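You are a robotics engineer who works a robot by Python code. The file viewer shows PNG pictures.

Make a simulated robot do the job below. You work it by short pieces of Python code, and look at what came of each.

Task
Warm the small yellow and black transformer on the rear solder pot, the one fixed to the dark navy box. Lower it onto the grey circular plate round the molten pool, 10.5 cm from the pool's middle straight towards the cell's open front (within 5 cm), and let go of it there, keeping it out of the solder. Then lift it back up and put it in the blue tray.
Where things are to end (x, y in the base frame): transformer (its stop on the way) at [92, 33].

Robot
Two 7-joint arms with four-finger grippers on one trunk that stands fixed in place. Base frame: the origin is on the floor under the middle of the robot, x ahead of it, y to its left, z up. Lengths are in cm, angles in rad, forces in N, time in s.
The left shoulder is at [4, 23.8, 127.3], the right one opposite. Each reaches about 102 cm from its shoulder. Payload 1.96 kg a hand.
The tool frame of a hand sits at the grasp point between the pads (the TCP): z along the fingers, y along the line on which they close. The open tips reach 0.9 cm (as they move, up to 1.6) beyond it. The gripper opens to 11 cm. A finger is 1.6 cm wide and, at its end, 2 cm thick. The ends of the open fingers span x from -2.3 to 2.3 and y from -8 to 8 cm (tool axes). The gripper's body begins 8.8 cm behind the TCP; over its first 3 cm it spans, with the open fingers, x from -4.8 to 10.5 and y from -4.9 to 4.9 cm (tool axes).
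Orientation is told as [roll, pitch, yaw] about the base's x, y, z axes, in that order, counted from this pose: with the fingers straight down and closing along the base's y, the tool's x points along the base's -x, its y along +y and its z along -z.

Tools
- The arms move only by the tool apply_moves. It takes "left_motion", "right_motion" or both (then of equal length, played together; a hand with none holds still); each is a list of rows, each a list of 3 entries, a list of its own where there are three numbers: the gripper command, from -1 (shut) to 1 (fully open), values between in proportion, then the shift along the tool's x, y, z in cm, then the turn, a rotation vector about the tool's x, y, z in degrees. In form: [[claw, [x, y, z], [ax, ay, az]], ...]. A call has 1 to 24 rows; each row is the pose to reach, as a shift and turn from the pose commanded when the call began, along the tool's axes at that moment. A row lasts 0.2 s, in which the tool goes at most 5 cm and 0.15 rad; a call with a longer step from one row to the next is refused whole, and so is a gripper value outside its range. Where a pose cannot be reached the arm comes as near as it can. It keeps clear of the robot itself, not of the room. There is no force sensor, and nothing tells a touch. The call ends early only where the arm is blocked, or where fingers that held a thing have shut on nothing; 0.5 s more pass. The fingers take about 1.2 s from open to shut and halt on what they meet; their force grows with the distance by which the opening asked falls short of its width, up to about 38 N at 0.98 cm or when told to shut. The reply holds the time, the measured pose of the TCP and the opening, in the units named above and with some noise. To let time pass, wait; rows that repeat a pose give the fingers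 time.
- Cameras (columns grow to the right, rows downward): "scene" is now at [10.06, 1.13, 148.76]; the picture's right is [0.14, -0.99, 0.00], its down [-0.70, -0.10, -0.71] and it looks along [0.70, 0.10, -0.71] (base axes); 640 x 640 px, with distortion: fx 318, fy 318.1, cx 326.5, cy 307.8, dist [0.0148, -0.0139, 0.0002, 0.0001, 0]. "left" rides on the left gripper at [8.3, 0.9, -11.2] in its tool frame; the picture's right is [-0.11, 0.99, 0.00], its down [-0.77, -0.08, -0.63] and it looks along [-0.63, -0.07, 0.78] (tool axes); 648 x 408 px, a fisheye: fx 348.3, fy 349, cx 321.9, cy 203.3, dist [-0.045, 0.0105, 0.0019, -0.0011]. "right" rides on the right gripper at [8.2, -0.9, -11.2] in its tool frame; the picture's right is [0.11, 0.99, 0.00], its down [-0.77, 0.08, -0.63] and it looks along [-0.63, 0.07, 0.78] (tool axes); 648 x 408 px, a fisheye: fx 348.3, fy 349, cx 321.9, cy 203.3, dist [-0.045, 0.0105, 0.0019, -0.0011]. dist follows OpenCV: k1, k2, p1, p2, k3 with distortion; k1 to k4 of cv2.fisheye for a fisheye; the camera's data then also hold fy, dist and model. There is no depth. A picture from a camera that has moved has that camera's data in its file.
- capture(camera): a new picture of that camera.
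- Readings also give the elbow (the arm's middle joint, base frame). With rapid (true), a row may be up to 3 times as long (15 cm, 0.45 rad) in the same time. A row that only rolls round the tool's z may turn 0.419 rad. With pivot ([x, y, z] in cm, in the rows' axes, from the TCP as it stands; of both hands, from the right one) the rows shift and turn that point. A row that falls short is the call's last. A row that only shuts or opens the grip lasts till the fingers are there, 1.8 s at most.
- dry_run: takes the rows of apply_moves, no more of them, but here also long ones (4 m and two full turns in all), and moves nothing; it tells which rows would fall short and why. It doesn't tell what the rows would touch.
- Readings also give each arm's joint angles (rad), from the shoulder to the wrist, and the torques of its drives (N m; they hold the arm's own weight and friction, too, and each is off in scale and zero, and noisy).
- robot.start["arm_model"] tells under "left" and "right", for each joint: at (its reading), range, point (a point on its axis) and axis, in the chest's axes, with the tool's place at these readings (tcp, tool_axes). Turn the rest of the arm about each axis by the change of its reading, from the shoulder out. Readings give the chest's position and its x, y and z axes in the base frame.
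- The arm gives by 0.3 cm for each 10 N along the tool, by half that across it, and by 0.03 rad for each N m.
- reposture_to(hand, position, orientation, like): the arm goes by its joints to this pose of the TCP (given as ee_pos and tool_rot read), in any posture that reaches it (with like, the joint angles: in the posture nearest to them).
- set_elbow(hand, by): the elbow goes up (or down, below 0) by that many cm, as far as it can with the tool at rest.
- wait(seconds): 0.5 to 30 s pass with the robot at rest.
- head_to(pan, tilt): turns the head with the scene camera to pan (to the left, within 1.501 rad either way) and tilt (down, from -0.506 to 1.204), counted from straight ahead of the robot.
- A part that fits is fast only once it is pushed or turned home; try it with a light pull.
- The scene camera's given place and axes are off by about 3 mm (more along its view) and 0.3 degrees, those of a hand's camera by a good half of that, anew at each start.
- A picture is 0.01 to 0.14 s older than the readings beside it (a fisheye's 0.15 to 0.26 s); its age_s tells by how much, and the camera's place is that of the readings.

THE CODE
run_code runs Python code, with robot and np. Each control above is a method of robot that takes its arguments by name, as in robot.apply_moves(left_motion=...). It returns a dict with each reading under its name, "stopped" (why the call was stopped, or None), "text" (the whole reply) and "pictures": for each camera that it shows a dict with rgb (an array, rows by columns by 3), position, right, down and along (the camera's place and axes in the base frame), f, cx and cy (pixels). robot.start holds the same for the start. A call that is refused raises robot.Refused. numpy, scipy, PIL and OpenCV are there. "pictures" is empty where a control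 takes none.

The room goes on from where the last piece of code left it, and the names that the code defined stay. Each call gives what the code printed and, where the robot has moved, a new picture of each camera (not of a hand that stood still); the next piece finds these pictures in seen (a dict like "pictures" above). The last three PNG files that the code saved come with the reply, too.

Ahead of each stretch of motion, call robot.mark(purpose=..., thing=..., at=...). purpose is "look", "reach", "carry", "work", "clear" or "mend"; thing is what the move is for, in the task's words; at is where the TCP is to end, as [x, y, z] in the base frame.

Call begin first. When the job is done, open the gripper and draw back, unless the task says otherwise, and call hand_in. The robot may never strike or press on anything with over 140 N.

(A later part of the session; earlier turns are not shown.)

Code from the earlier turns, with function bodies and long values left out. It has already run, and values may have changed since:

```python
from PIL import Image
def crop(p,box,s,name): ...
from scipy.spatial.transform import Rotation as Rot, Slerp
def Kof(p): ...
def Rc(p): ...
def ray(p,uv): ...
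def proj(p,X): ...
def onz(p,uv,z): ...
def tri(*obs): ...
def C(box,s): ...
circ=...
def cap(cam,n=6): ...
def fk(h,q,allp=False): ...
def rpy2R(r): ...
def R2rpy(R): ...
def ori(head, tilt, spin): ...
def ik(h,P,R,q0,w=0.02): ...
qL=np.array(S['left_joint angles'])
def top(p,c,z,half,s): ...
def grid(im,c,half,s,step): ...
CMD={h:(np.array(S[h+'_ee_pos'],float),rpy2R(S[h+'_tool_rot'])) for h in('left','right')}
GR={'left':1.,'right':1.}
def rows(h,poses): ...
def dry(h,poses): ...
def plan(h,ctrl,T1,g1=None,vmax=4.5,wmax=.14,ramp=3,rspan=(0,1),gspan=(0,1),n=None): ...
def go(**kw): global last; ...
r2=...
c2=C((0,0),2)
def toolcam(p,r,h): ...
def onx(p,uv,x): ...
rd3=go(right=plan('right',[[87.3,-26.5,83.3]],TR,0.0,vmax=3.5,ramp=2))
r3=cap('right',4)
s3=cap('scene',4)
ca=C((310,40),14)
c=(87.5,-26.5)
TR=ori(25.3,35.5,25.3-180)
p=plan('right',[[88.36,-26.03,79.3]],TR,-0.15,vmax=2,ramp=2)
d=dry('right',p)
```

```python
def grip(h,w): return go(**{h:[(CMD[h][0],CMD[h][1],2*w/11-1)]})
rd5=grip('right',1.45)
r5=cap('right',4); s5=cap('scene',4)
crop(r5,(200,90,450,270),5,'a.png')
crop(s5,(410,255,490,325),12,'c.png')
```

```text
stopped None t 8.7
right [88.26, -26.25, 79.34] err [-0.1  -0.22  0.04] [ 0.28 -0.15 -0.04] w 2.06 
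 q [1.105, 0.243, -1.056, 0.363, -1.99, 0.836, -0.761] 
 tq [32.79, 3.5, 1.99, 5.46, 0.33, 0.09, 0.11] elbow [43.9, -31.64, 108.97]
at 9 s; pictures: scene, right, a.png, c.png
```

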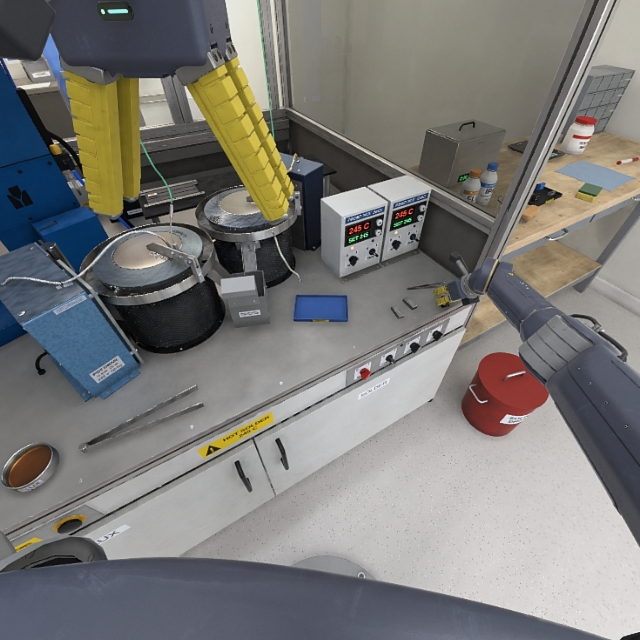

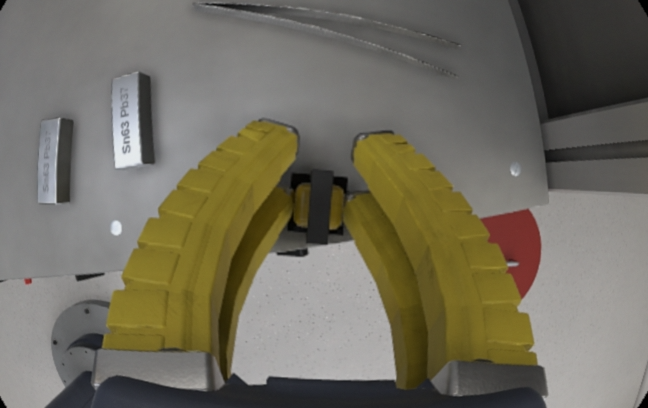

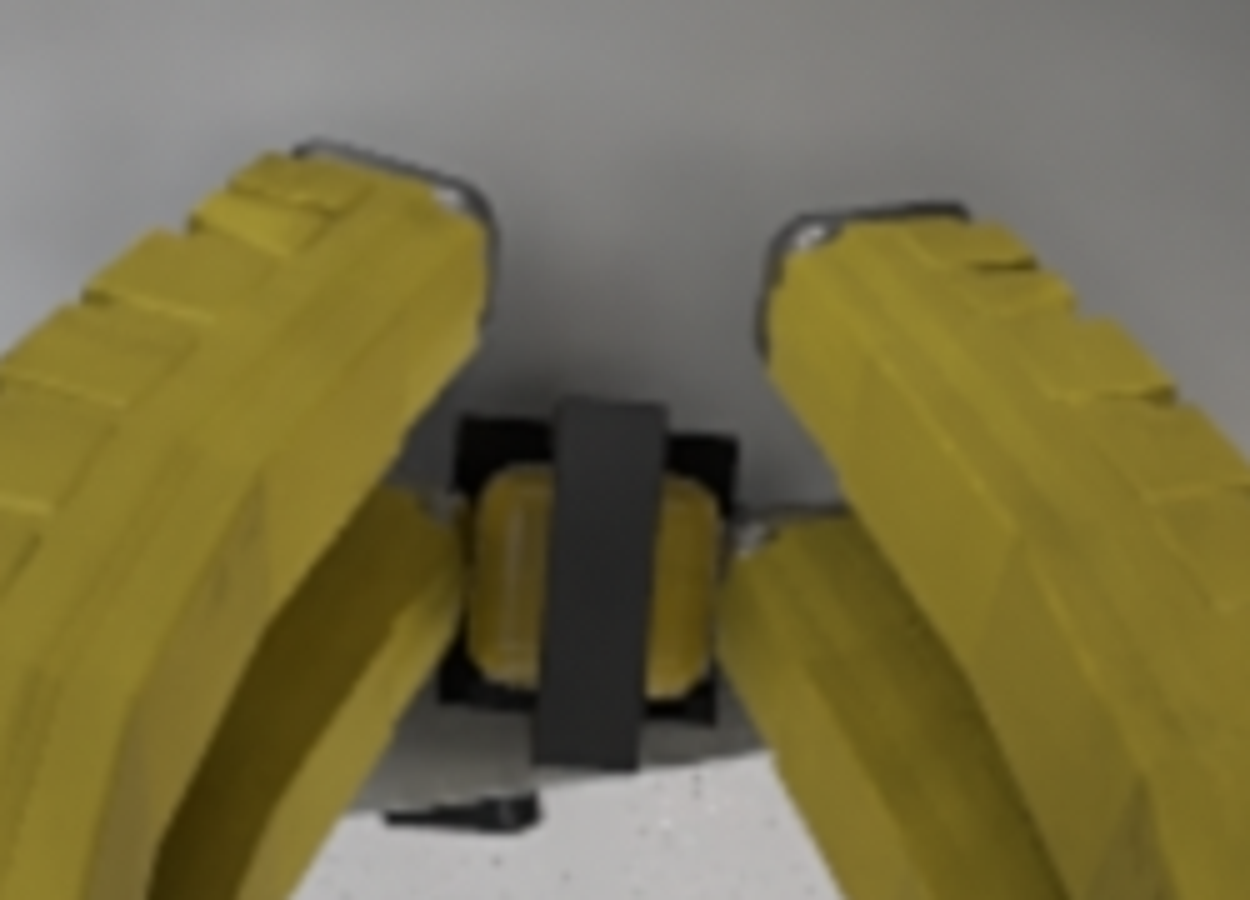

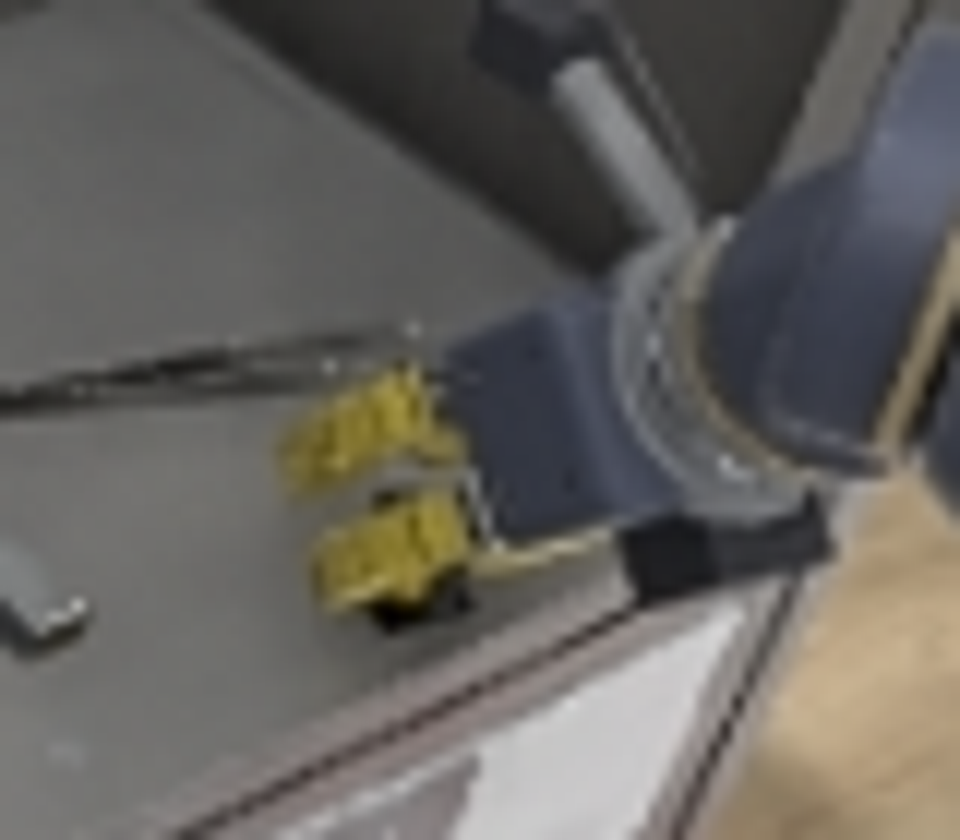

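```python
print('right to plate:',dry('right',[([80,0,110],ori(33,60,33-180),GR['right']),([91,32,104],ori(33,77,33-180),GR['right'])])['text'])
TH=ori(2,35.5,2-180)
print('left:',dry('left',[([50,12,115],ori(2,17,92),0),([70,3,84],TH,0),([70.7,3,79.3],TH,0),([72,8,110],TH,0),([88,31,111],ori(15,35.5,195),0),([92.6,33.6,103.8],ori(15,35.5,195),0),([80,15,110],TH,0),([80.5,12,79.5],TH,0)])['text'])
p=plan('right',[[88,-26,86],[80,-8,88],[70.7,3,86],[70.7,3,81.5]],TH,vmax=4)
d=dry('right',p+[([70.7,3,79.2],TH,GR['right'])]);print(len(p),d['text'])
if d['text'].startswith('every'):
    robot.mark(purpose='carry',thing='small yellow and black transformer',at=[70.7,3,79.3])
    rd6=go(right=p)
    r6=cap('right',4); s6=cap('scene',4)
    crop(r6,(200,90,450,270),5,'a.png')
    crop(s6,(320,300,420,380),10,'c.png')
```

```text
right to plate: right hand would fall short: row 2 (row 2: joint 5 at its end (1 is at the shoulder); short by 15.3 cm and 0.122 rad; no clear posture reaches the last pose from here)
left: left hand would fall short: row 5, 6, 7 (row 5: joint 7 at its end (1 is at the shoulder); short by 14.9 cm and 3.211 rad; another posture of the arm reaches the last pose)
13 every row is in reach
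stopped None t 11.7
right [70.74, 2.71, 81.47] err [ 0.04 -0.29 -0.03] [-0.14 -0.14 -0.29] w 1.6 
 q [1.326, 0.129, -1.957, 1.363, -2.787, 1.237, 1.288] 
 tq [29.89, -0.81, 9.02, 2.14, -0.53, 0.31, 0.06] elbow [46.6, -26.39, 115.68]
at 12 s; pictures: scene, right, a.png, c.png
```

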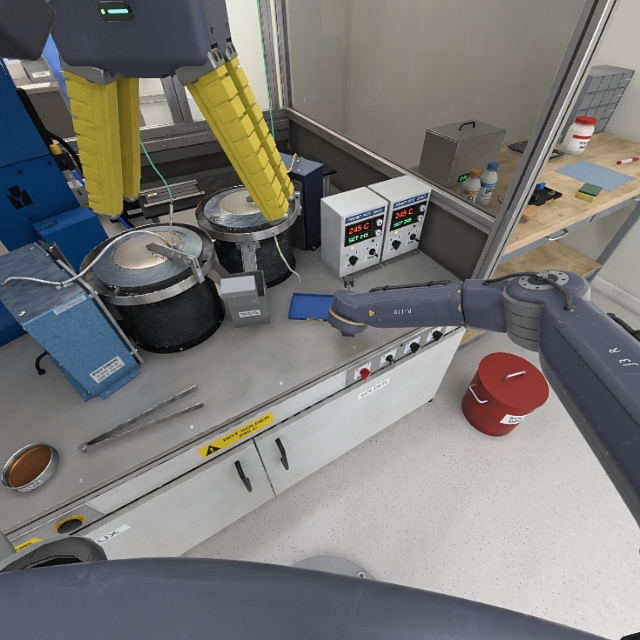

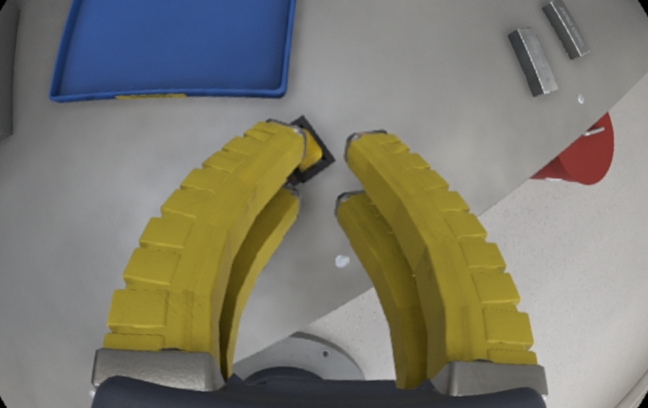

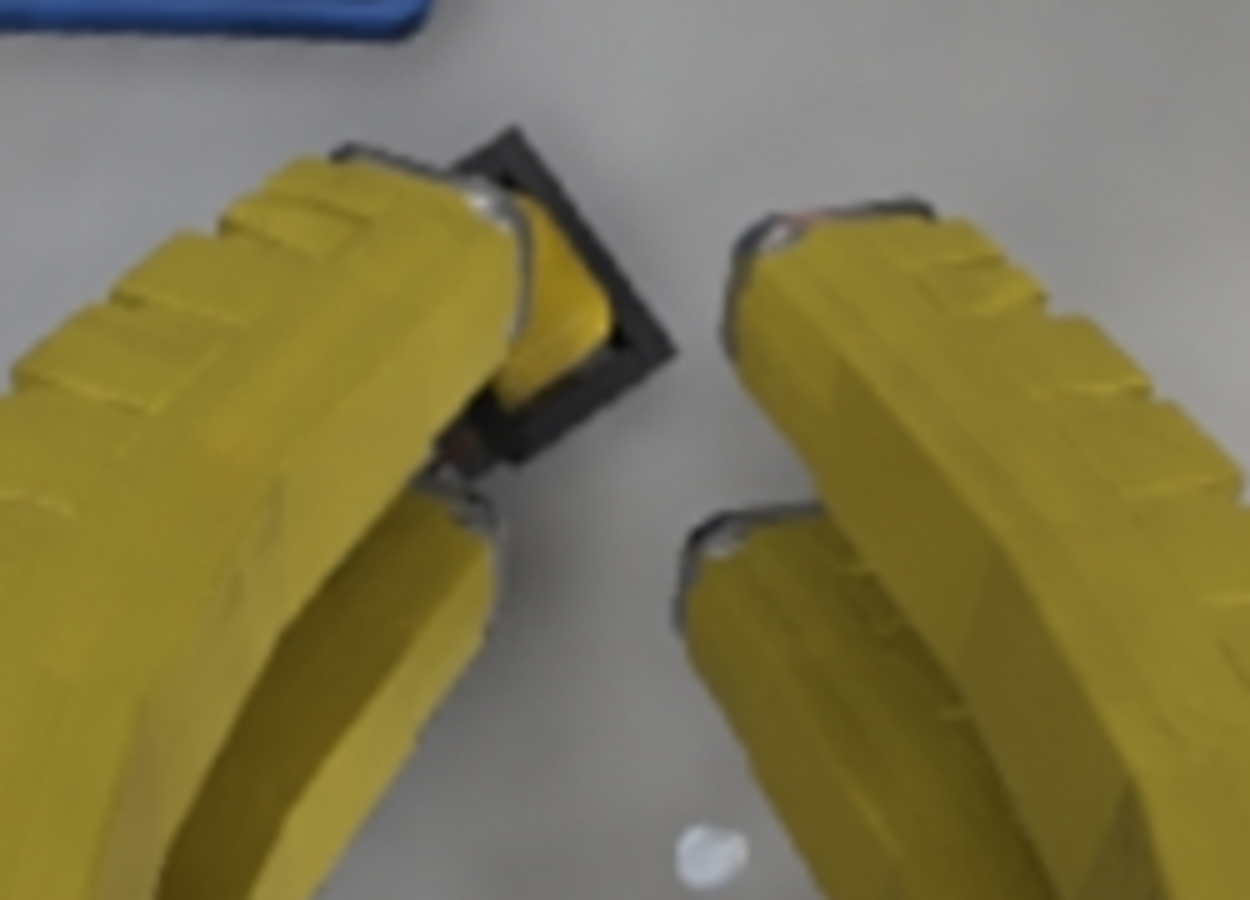

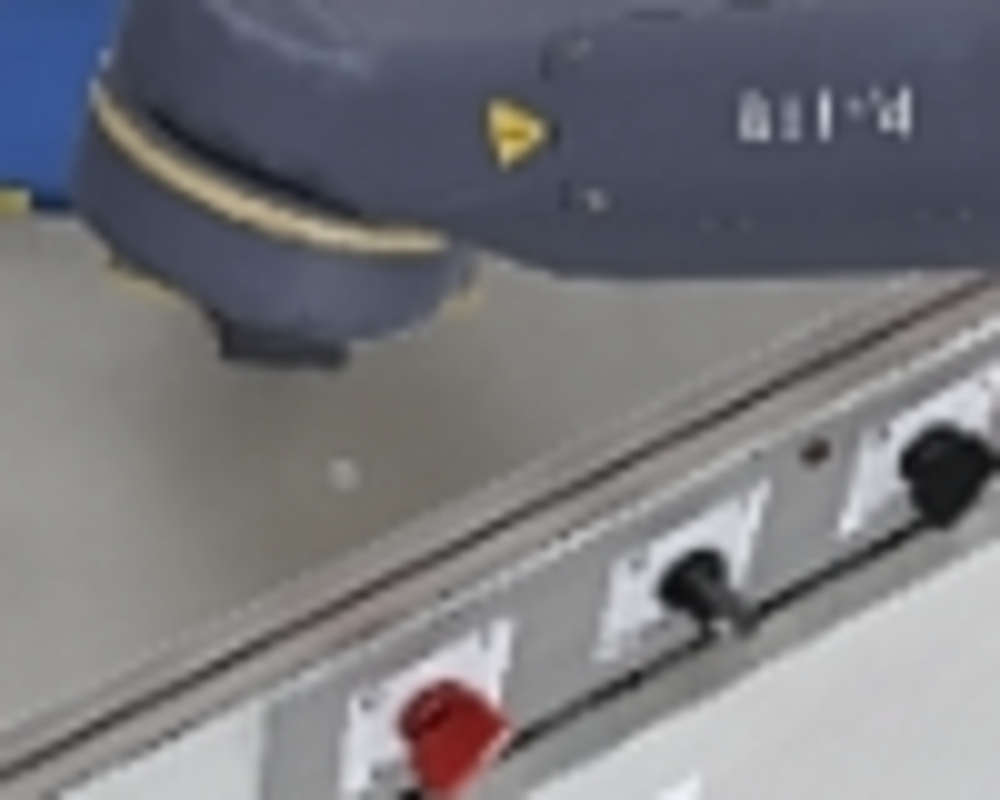

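```python
c=(78,2)
Image.fromarray(np.hstack([grid(top(p,c,76.5,22,17),c,22,17,5) for p in(r2,r6)])).save('a.png')
c=(80,12)
Image.fromarray(np.hstack([grid(top(p,c,77.5,15,24),c,15,24,5) for p in(s5,s6)])).save('b.png')
c=(71,4)
Image.fromarray(grid(top(r6,c,77.5,4,110),c,4,110,1)).save('c.png')
print('spot2',*tri((r2,c2(79,323)),(r6,(341.7,260.7))),'spot',*tri((r2,c2(432,202)),(r6,(580,98.5)),(r5,(116,227.5))))
q=np.array(rd5['right_joint angles'])
for P,T,g in p:
    q,e=ik('right',P,T,q); print(P,q,round(e,2))
print(rd6['text'])
```

```text
spot2 [66.6   0.66 75.72] [0.06 0.06] spot [ 80.66 -17.42  75.38] [0.3  0.3  0.03]
[ 88.26 -25.94  80.53] [ 1.1   0.29 -1.1   0.49 -2.06  0.86 -0.63] 0.0
[ 87.81 -25.19  82.84] [ 1.1   0.35 -1.14  0.67 -2.16  0.9  -0.43] 0.0
[ 86.6  -22.73  85.31] [ 1.11  0.4  -1.18  0.87 -2.31  0.96 -0.19] 0.0
[ 85.14 -19.56  86.56] [ 1.11  0.41 -1.2   1.01 -2.45  1.03 -0.  ] 0.0
[ 83.64 -16.19  87.09] [ 1.1   0.4  -1.23  1.11 -2.57  1.09  0.15] 0.0
[ 82.02 -12.85  87.37] [ 1.1   0.38 -1.25  1.19 -2.68  1.16  0.28] 0.0
[80.25 -9.58 87.5 ] [ 1.09  0.35 -1.27  1.26 -2.77  1.24  0.39] 0.0
[78.28 -6.41 87.44] [ 1.11  0.32 -1.34  1.31 -2.84  1.3   0.52] 0.0
[76.1  -3.41 87.15] [ 1.18  0.3  -1.5   1.36 -2.84  1.31  0.72] 0.0
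[73.75 -0.6  86.49] [ 1.24  0.26 -1.64  1.4  -2.84  1.33  0.91] 0.0
[71.62  1.91 84.82] [ 1.28  0.2  -1.77  1.41 -2.84  1.33  1.07] 0.0
[70.8   2.88 82.73] [ 1.28  0.16 -1.84  1.39 -2.84  1.31  1.16] 0.0
[70.7  3.  81.5] [ 1.27  0.15 -1.86  1.36 -2.84  1.29  1.2 ] 0.0
clock: 11.7
left_ee_pos: [33.19, 15.35, 136.45]
left_tool_rot: [-0.002, 0.001, 0.073]
left_gripper_width: 11.01
left_joint angles: [2.061, 0.618, -1.131, 2.147, -1.723, 2.417, -2.238]
left_joint torques: [23.41, -3.02, 7.65, -6.25, 0.05, -0.19, 0.02]
left_elbow: [36.84, 47.19, 146.46]
right_ee_pos: [70.74, 2.71, 81.47]
right_tool_rot: [0.003, 0.622, -3.11]
right_gripper_width: 1.6
right_joint angles: [1.326, 0.129, -1.957, 1.363, -2.787, 1.237, 1.288]
right_joint torques: [29.89, -0.81, 9.02, 2.14, -0.53, 0.31, 0.06]
right_elbow: [46.6, -26.39, 115.68]
right joints allow a turn about the tool's z of: [1.745, -4.887]
chest position: [-0.1, 0.08, 127.25]
chest axes: [[1.0, -0.0001, 0.0], [0.0001, 1.0, -0.0001], [0.0, 0.0001, 1.0]]
head pan, tilt: [0.14, 0.782]
at 12 s; pictures: a.png, b.png, c.png
```

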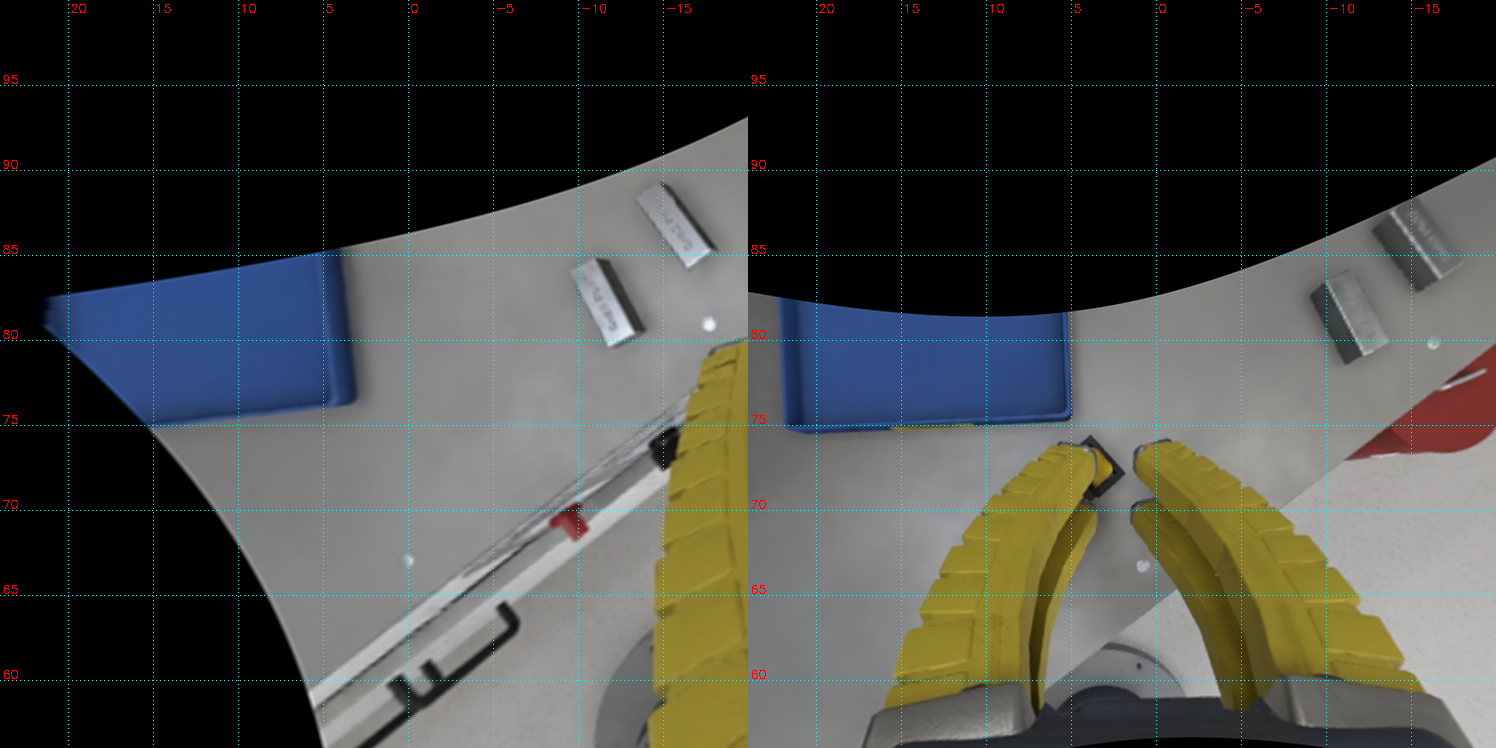

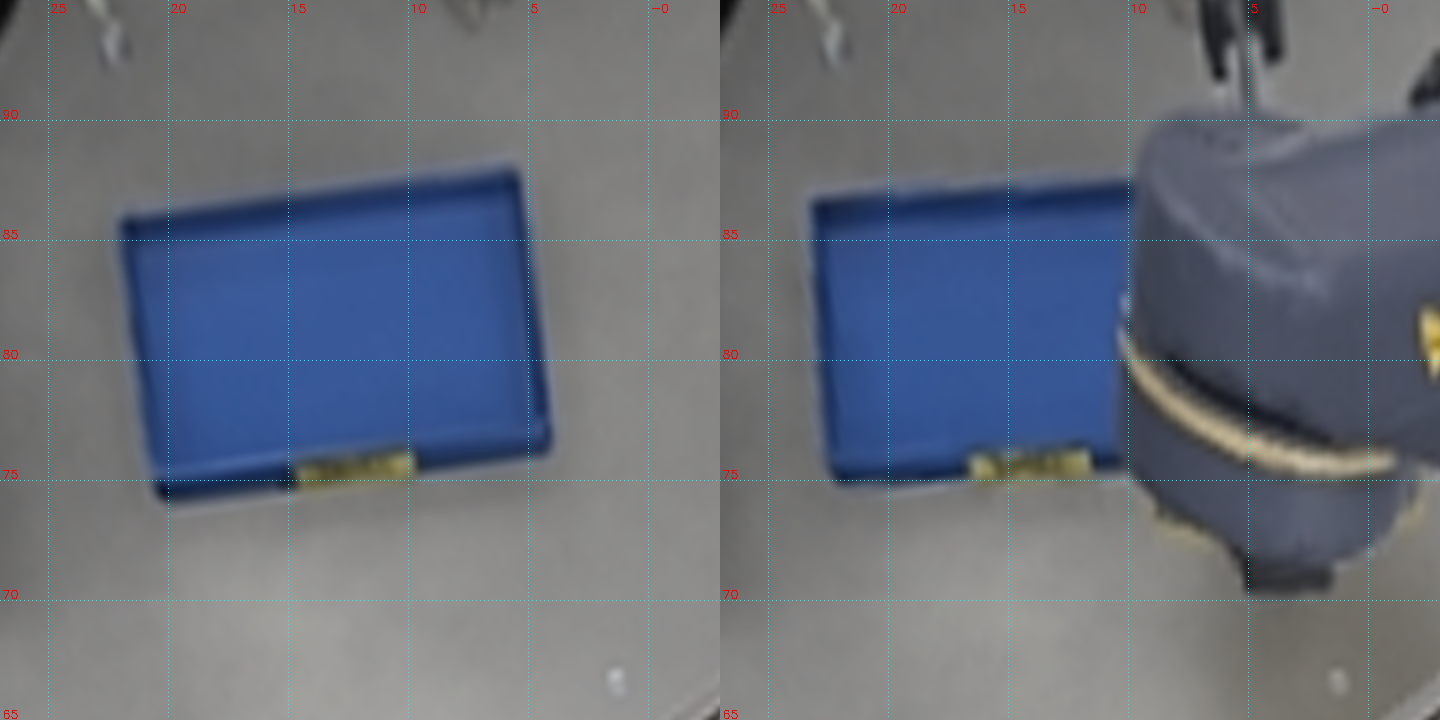

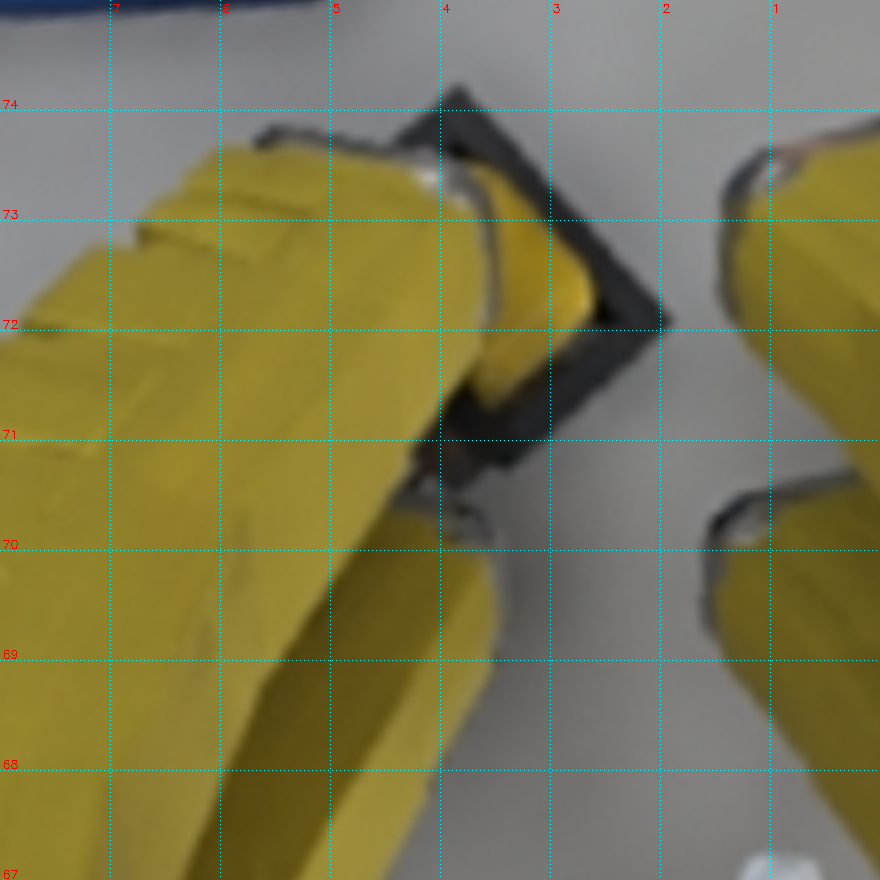

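```python
def L(hd,t): return ori(hd,t,hd+180)
def track(h,q,way,n=8,show=True):
    P0,T0=fk(h,q)
    for P,T,g in way:
        rv=Rot.from_matrix(T0.T@T).as_rotvec();em=0
        for i in range(1,n+1):
            q,e=ik(h,P0+(np.array(P)-P0)*i/n,T0@Rot.from_rotvec(rv*i/n).as_matrix(),q);em=max(em,e)
        P0,T0=np.array(P,float),T
        pts=fk(h,q,True)[2]
        if show: print(P,q,round(em,2),'elbow',pts[3],'wrist',pts[5])
    return q
for hp in (0,10,20,30):
    way=[([52,12,113],ori(-48,17,68),0),([70,6,88],L(-48,34),0),([72.7,3.2,78.8],L(-48,34),0),([72.7,3.2,88],L(-48,34),0),([78,14,110],L(-15,34),0),([90,31,110],L(hp,34),0),([92.3,33.6,103.3],L(hp,34),0),([90,31,110],L(hp,34),0),([78,13,108],L(-15,34),0),([81,13,79.2],L(-20,34),0)]
    print(hp,dry('left',way)['text'])
    if hp in(10,30): track('left',qL,way)
```

```text
0 left hand would fall short: row 2, 3, 4, 5, 6, 7, 8, 9, 10 (row 2: the arm would meet the other arm; short by 17.3 cm and 0.628 rad; another posture of the arm reaches the last pose)
10 left hand would fall short: row 2, 3, 4, 5, 6, 9 (row 2: the arm would meet the other arm; short by 17.3 cm and 0.628 rad; another posture of the arm reaches the last pose)
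[52, 12, 113] [ 1.44  0.67 -1.17  2.13 -2.34  2.02 -1.21] 0.0 elbow [ 40.48  48.83 123.62] wrist [ 47.54  16.95 134.78]
[70, 6, 88] [ 0.82  0.38 -0.86  1.53 -2.7   1.47 -0.46] 0.0 elbow [ 36.16  37.94 100.15] wrist [ 61.47  15.47 106.88]
[72.7, 3.2, 78.8] [ 0.77  0.25 -0.85  1.24 -2.69  1.26 -0.55] 0.0 elbow [35.73 32.2  97.4 ] wrist [64.17 12.67 97.68]
[72.7, 3.2, 88] [ 0.86  0.3  -0.87  1.41 -2.7   1.44 -0.49] 0.0 elbow [ 38.11  34.5  100.97] wrist [ 64.17  12.67 106.88]
[78, 14, 110] [ 1.24  0.44 -0.95  1.51 -2.84  1.82  0.  ] 0.0 elbow [ 43.56  40.24 115.66] wrist [ 65.69  17.3  128.88]
[90, 31, 110] [ 1.37  0.4  -0.96  0.91 -2.84  1.6   0.07] 0.0 elbow [ 45.36  38.55 120.8 ] wrist [ 77.45  28.79 128.88]
[92.3, 33.6, 103.3] [ 1.32  0.34 -0.91  0.69 -2.8   1.4   0.02] 0.0 elbow [ 45.75  36.15 118.68] wrist [ 79.75  31.39 122.18]
[90, 31, 110] [ 1.37  0.4  -0.97  0.91 -2.84  1.6   0.07] 0.0 elbow [ 45.35  38.6  120.87] wrist [ 77.45  28.79 128.88]
[78, 13, 108] [ 1.25  0.45 -1.04  1.51 -2.79  1.74  0.09] 0.0 elbow [ 43.58  40.46 116.03] wrist [ 65.69  16.3  126.88]
[81, 13, 79.2] [ 0.9   0.29 -0.97  1.05 -2.75  1.11 -0.03] 0.0 elbow [ 38.94  33.84 101.81] wrist [69.02 17.36 98.08]
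20 left hand would fall short: row 2, 3, 4, 5, 6, 9 (row 2: the arm would meet the other arm; short by 17.3 cm and 0.628 rad; another posture of the arm reaches the last pose)
30 left hand would fall short: row 2, 3, 4, 5, 6, 9 (row 2: the arm would meet the other arm; short by 17.3 cm and 0.628 rad; another posture of the arm reaches the last pose)
[52, 12, 113] [ 1.44  0.67 -1.17  2.13 -2.34  2.02 -1.21] 0.0 elbow [ 40.48  48.83 123.62] wrist [ 47.54  16.95 134.78]
[70, 6, 88] [ 0.82  0.38 -0.86  1.53 -2.7   1.47 -0.46] 0.0 elbow [ 36.16  37.94 100.15] wrist [ 61.47  15.47 106.88]
[72.7, 3.2, 78.8] [ 0.77  0.25 -0.85  1.24 -2.69  1.26 -0.55] 0.0 elbow [35.73 32.2  97.4 ] wrist [64.17 12.67 97.68]
[72.7, 3.2, 88] [ 0.86  0.3  -0.87  1.41 -2.7   1.44 -0.49] 0.0 elbow [ 38.11  34.5  100.97] wrist [ 64.17  12.67 106.88]
[78, 14, 110] [ 1.24  0.44 -0.95  1.51 -2.84  1.82  0.  ] 0.0 elbow [ 43.56  40.24 115.66] wrist [ 65.69  17.3  128.88]
[90, 31, 110] [ 1.47  0.34 -1.22  0.81 -2.84  1.66  0.45] 0.0 elbow [ 46.63  35.75 124.21] wrist [ 78.96  24.63 128.88]
[92.3, 33.6, 103.3] [ 1.41  0.26 -1.16  0.55 -2.8   1.43  0.42] 0.0 elbow [ 47.16  32.45 121.6 ] wrist [ 81.26  27.23 122.18]
[90, 31, 110] [ 1.47  0.34 -1.22  0.81 -2.84  1.65  0.46] 0.0 elbow [ 46.63  35.78 124.29] wrist [ 78.96  24.63 128.88]
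[78, 13, 108] [ 1.35  0.49 -1.22  1.51 -2.64  1.6   0.22] 0.0 elbow [ 43.78  41.94 119.6 ] wrist [ 65.69  16.3  126.88]
[81, 13, 79.2] [ 0.98  0.33 -1.17  1.05 -2.62  1.02  0.1 ] 0.0 elbow [ 40.23  35.31 104.37] wrist [69.02 17.36 98.08]
at 12 s; pictures: scene
```

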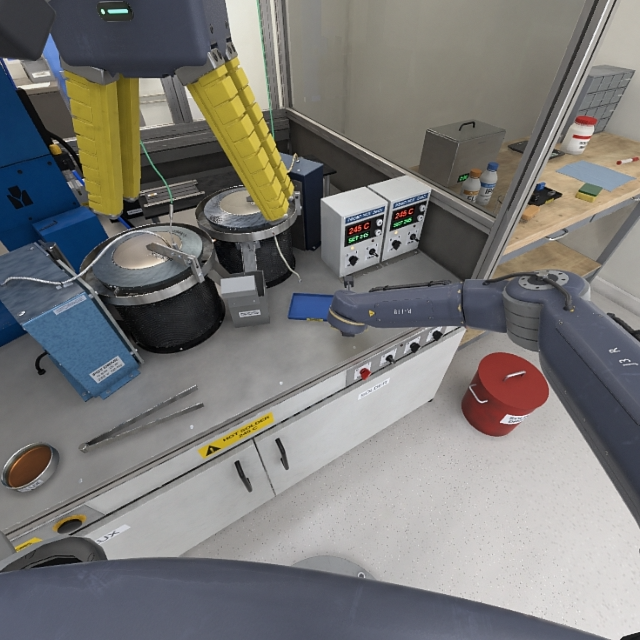

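```python
pl=plan('left',[[50,16,120],[66,9,93]],L(-48,34),0.1,wmax=.135)
n=len(pl)
pr=plan('right',[[68,2,90],[62,-24,97]],ori(8,35.5,8-180),1.0,gspan=(.2,.9),vmax=3.5)
print(n,len(pr)); pr=pr+[pr[-1]]*(n-len(pr))
d=robot.dry_run(left_motion=rows('left',pl),right_motion=rows('right',pr));print(d['text'])
if d['text'].startswith('every'):
    robot.mark(purpose='mend',thing='small yellow and black transformer',at=[72.6,3.3,78.8])
    rd7=go(left=pl,right=pr)
    l7=cap('left',4); r7=cap('right',4); s7=cap('scene',6)
    crop(l7,(0,0,648,408),2,'a.png')
    crop(s7,(180,130,340,290),7,'b.png')
```

```text
19 12
every row is in reach
stopped None t 15.9
left [65.82, 9.01, 92.95] err [-0.18  0.01 -0.05] [0.08 0.2  0.06] w 6.17 
 q [0.871, 0.524, -0.923, 1.752, -2.646, 1.534, -0.347] 
 tq [32.33, 3.16, 9.69, 4.13, -0.06, -0.54, -0.03] elbow [35.41, 43.67, 103.26]
right [62.09, -24.33, 96.95] err [ 0.09 -0.33 -0.05] [0.13 0.05 0.1 ] w 11.0 
 q [1.676, 0.845, -2.056, 2.072, -2.693, 1.15, 1.11] 
 tq [23.41, 0.06, 9.31, 1.59, -0.41, 0.06, 0.13] elbow [35.82, -54.83, 128.88]
at 16 s; pictures: scene, right, left, a.png, b.png
```

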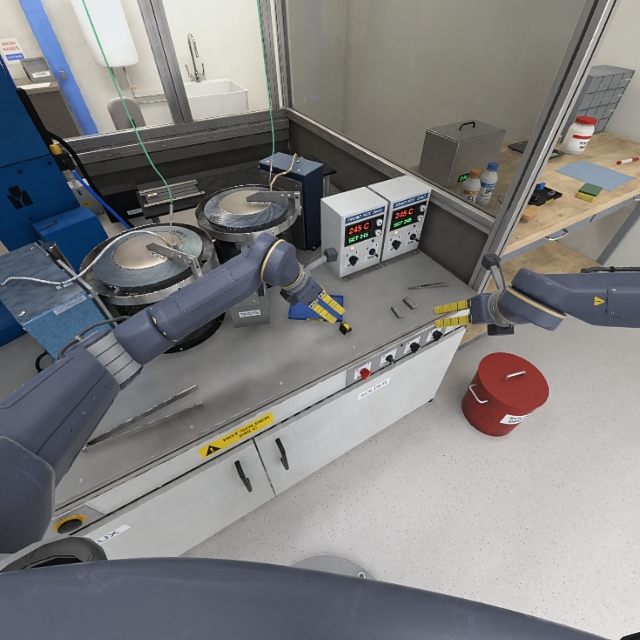

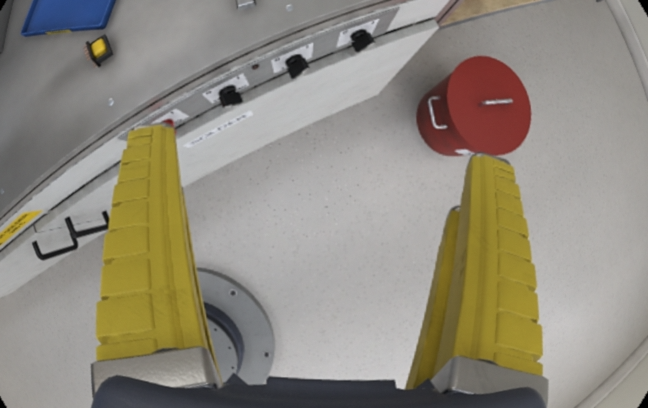

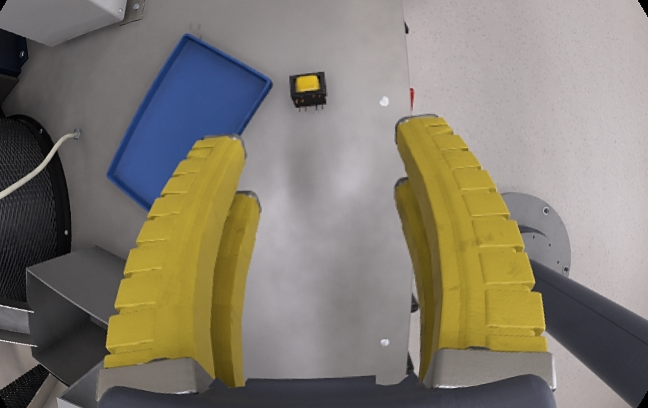

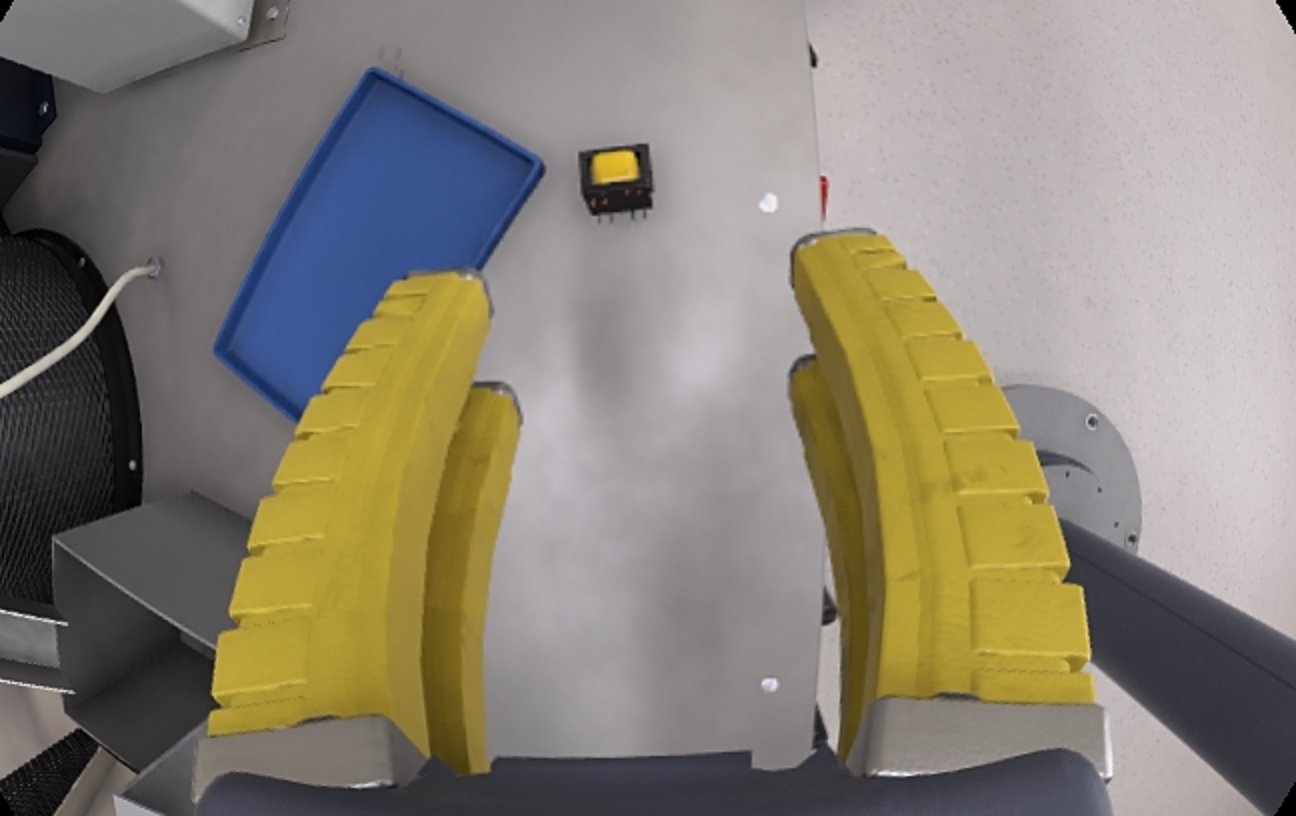

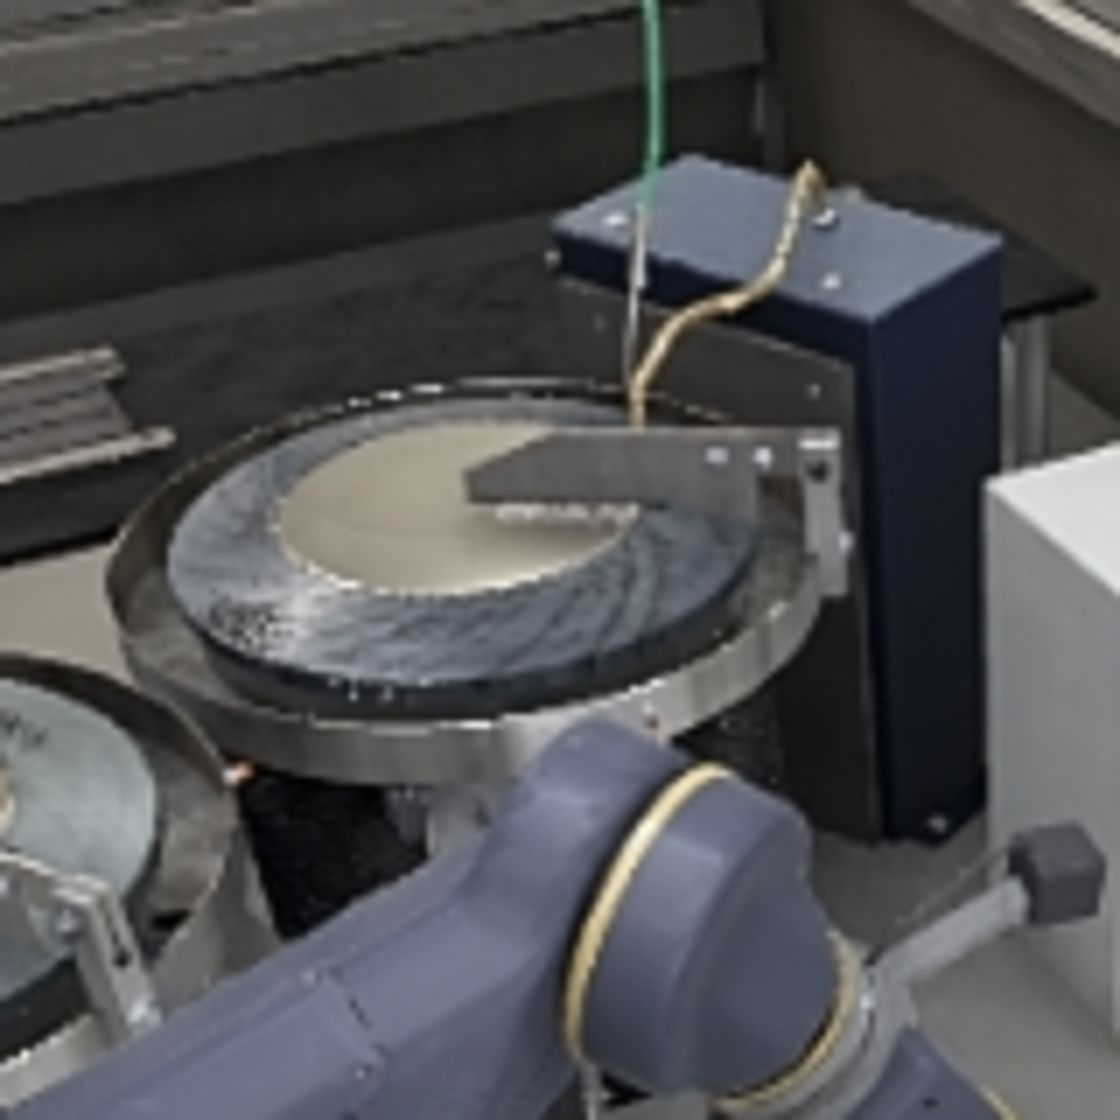

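```python
crop(l7,(280,62,340,120),16,'a.png')
crop(r7,(78,26,124,74),20,'c.png')
c=(73,4.5)
Image.fromarray(np.hstack([grid(top(p,c,77.5,5,70),c,5,70,1) for p in(l7,r6)])).save('b.png')
c5=C((200,90),5)
print('core TL',*tri((l7,c2(579,151)),(r6,c5(515,124))),'core TR',*tri((l7,c2(650,143)),(r6,c5(679,352))))
print('spot2',*tri((l7,c2(768,202)),(r6,(341.7,260.7))),*tri((r7,(111,101.5)),(r6,(341.7,260.7))),*tri((r7,(111,101.5)),(l7,c2(768,202))))
print(toolcam(l7,rd7,'left')['position'])
cb=C((180,130),7)
for z in(100,101,102):
    P=np.array([onz(s7,cb(*q),z)[:2] for q in [(167,570),(190,515),(260,450),(380,408),(500,397),(600,405),(755,540),(715,598),(620,650),(500,680),(400,685),(300,672),(215,635)]])
    W=np.array([onz(s7,cb(*q),z)[:2] for q in [(277,522),(305,470),(380,432),(470,420),(630,525),(590,560),(510,588),(420,594),(340,582),(295,557)]])
    print(z,circ(P),circ(W),'blade',onz(s7,cb(468,502),z),onz(s7,cb(640,503),z),onz(s7,cb(755,515),z))
```

```text
core TL [74.43  3.95 77.49] [0.22 0.22] core TR [72.1   2.02 78.18] [0.11 0.11]
spot2 [66.7   0.77 76.46] [0.02 0.02] [66.44  0.65 75.59] [0.08 0.08] [66.54  0.62 75.68] [0.19 0.19]
[  8.45   0.62 -11.21]
100 [101.58  39.86  13.62   0.26] [103.97  40.94   8.69   0.17] blade [103.88  40.71 100.  ] [104.92  32.74 100.  ] [104.52  27.16 100.  ]
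101 [99.7  39.06 13.34  0.25] [102.04  40.13   8.51   0.17] blade [101.96  39.9  101.  ] [102.98  32.09 101.  ] [102.58  26.63 101.  ]
102 [97.82 38.27 13.06  0.25] [100.12  39.31   8.33   0.17] blade [100.03  39.09 102.  ] [101.03  31.44 102.  ] [100.64  26.09 102.  ]
at 16 s; pictures: a.png, c.png, b.png
```

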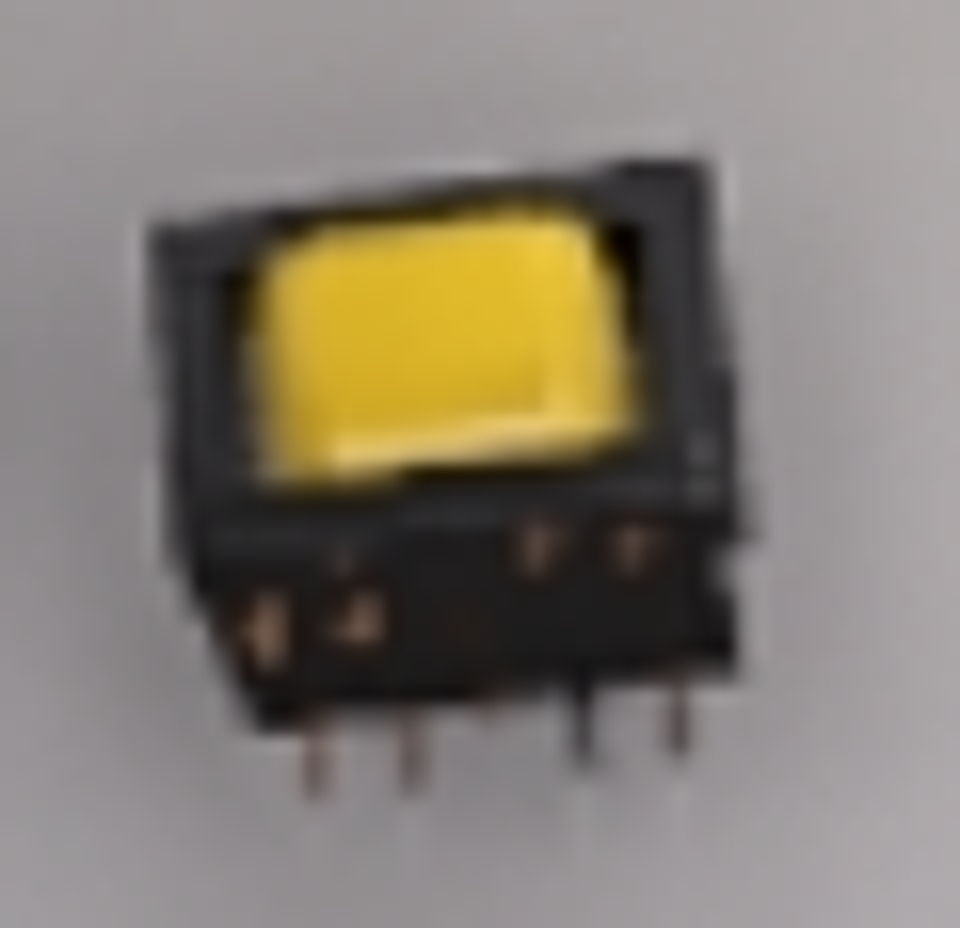

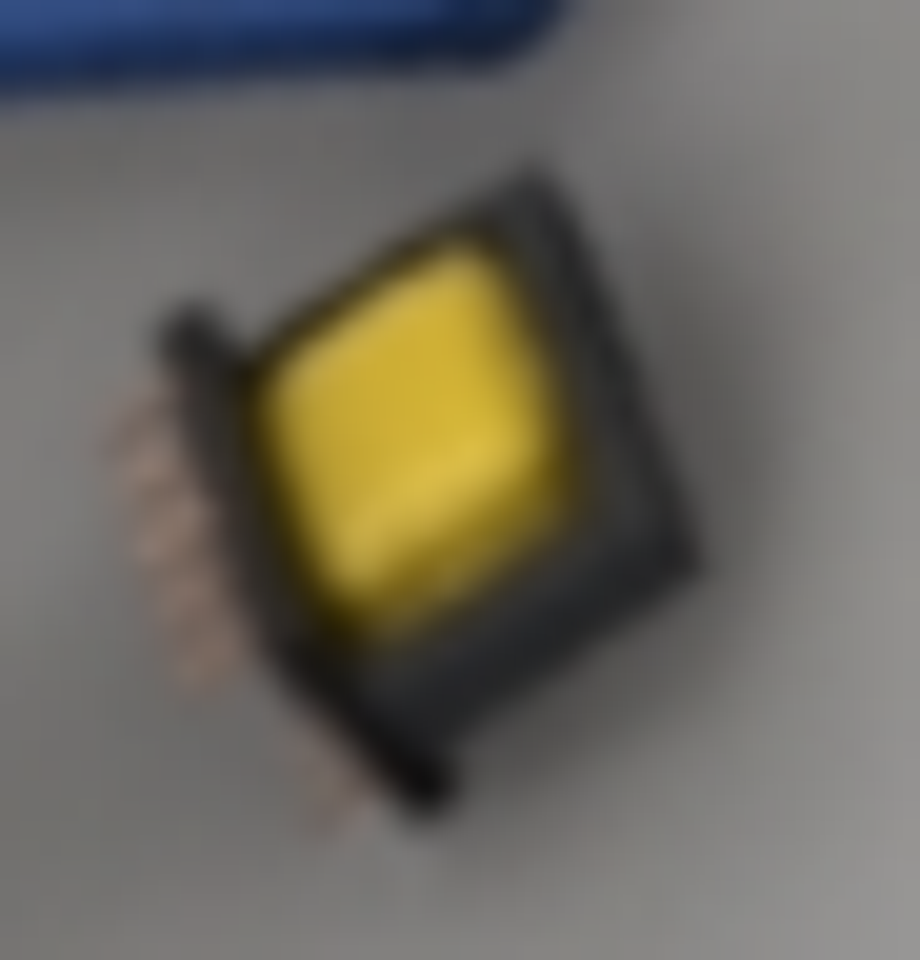

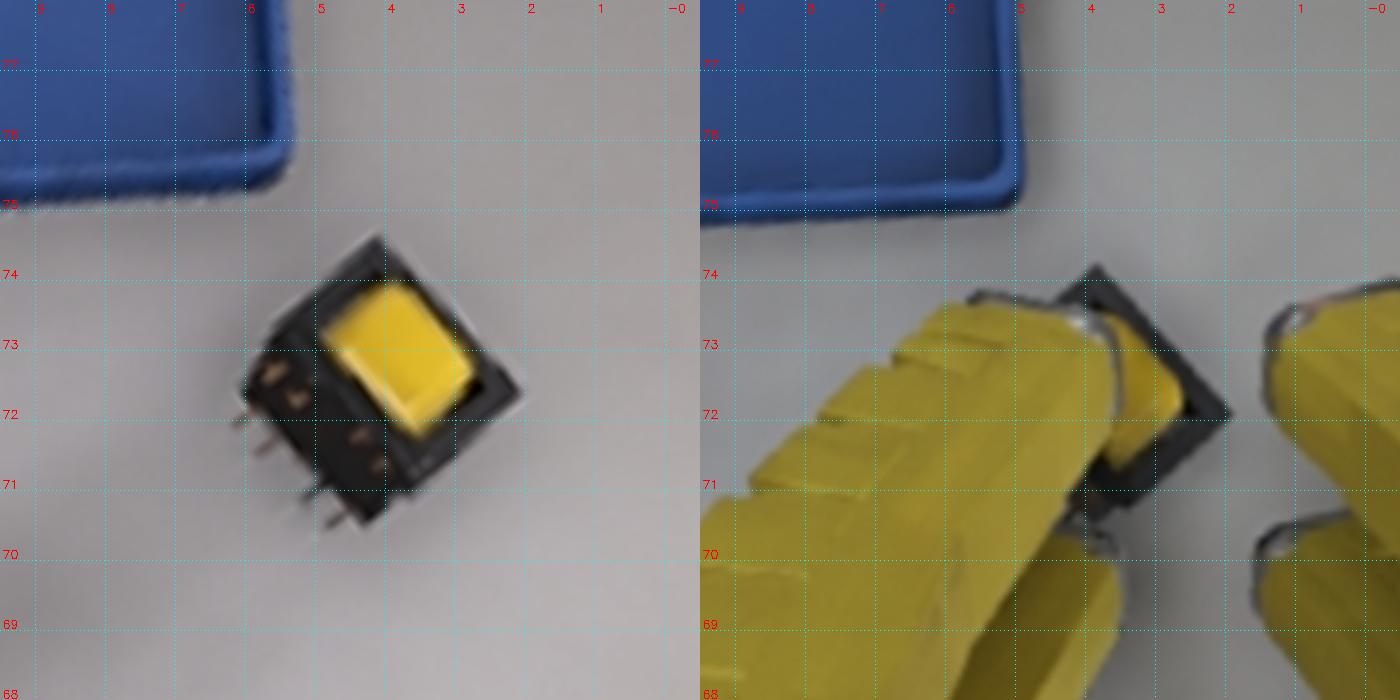

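```python
q7=np.array(rd7['left_joint angles'])
print('v grip',dry('left',[([68,0,86],L(42,34),0),([73,4.2,78.8],L(42,34),0)])['text'])
track('left',q7,[([68,0,86],L(42,34),0),([73,4.2,78.8],L(42,34),0),([76,10,108],L(35,34),0),([90,31,110],L(25,34),0)])
for hp in (0,10,20,30):
    way=[([70,6,88],L(-48,34),0),([72.7,3.2,78.8],L(-48,34),0),([72.7,3.2,88],L(-48,34),0),([78,14,110],L(-25,34),0),([90,31,110],L(hp-5,34),0),([92.3,33.6,103.6],L(hp,34),0),([90,31,110],L(hp-5,34),0),([78,13,108],L(-20,34),0),([81,14,79.2],L(-20,34),0)]
    print(hp,dry('left',way)['text'])
```

```text
v grip every row is in reach
[68, 0, 86] [ 1.36  0.02 -1.86  1.28 -2.81  1.86  1.56] 0.0 elbow [ 47.08  21.75 116.85] wrist [ 58.53  -8.52 104.88]
[73, 4.2, 78.8] [ 1.23  0.02 -1.83  1.01 -2.82  1.63  1.49] 0.0 elbow [ 45.43  21.58 111.54] wrist [63.53 -4.32 97.68]
[76, 10, 108] [ 1.68  0.25 -1.77  1.38 -2.6   1.85  1.19] 0.0 elbow [ 47.46  31.71 131.52] wrist [ 65.56   2.69 126.88]
[90, 31, 110] [ 1.62  0.39 -1.64  0.85 -2.39  1.42  0.58] 0.0 elbow [ 46.12  37.68 129.03] wrist [ 78.45  25.61 128.88]
0 every row is in reach
10 every row is in reach
20 every row is in reach
30 every row is in reach
at 16 s; pictures: scene
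```

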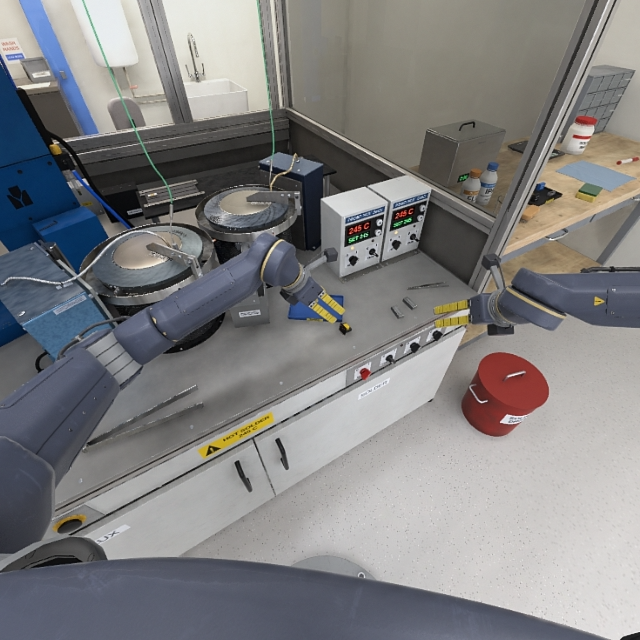

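```python
W=lambda w:2*w/11-1
rd8=go(left=plan('left',[[71.5,5.1,82.4]],L(-47.7,34),W(3.7),vmax=3.5,ramp=2))
l8=cap('left',4); r8=cap('right',4)
crop(l8,(200,80,450,260),5,'a.png')
c=(73,4.5)
Image.fromarray(np.hstack([grid(top(p,c,77.5,5,70),c,5,70,1) for p in(l7,l8)])).save('b.png')
crop(r8,(0,0,160,120),7,'c.png')
print(toolcam(l8,rd8,'left')['position'],l8['position'])
```

```text
stopped None t 17.3
left [71.77, 5.3, 82.48] err [0.27 0.2  0.08] [-0.06  0.01  0.02] w 3.78 
 q [0.822, 0.351, -0.948, 1.379, -2.625, 1.285, -0.442] 
 tq [33.63, 1.09, 8.94, 5.45, 0.03, -0.6, 0.09] elbow [36.17, 36.38, 99.82]
[  8.15   0.84 -11.34] [71.43  4.44 96.44]
at 17 s; pictures: scene, left, a.png, b.png, c.png
```

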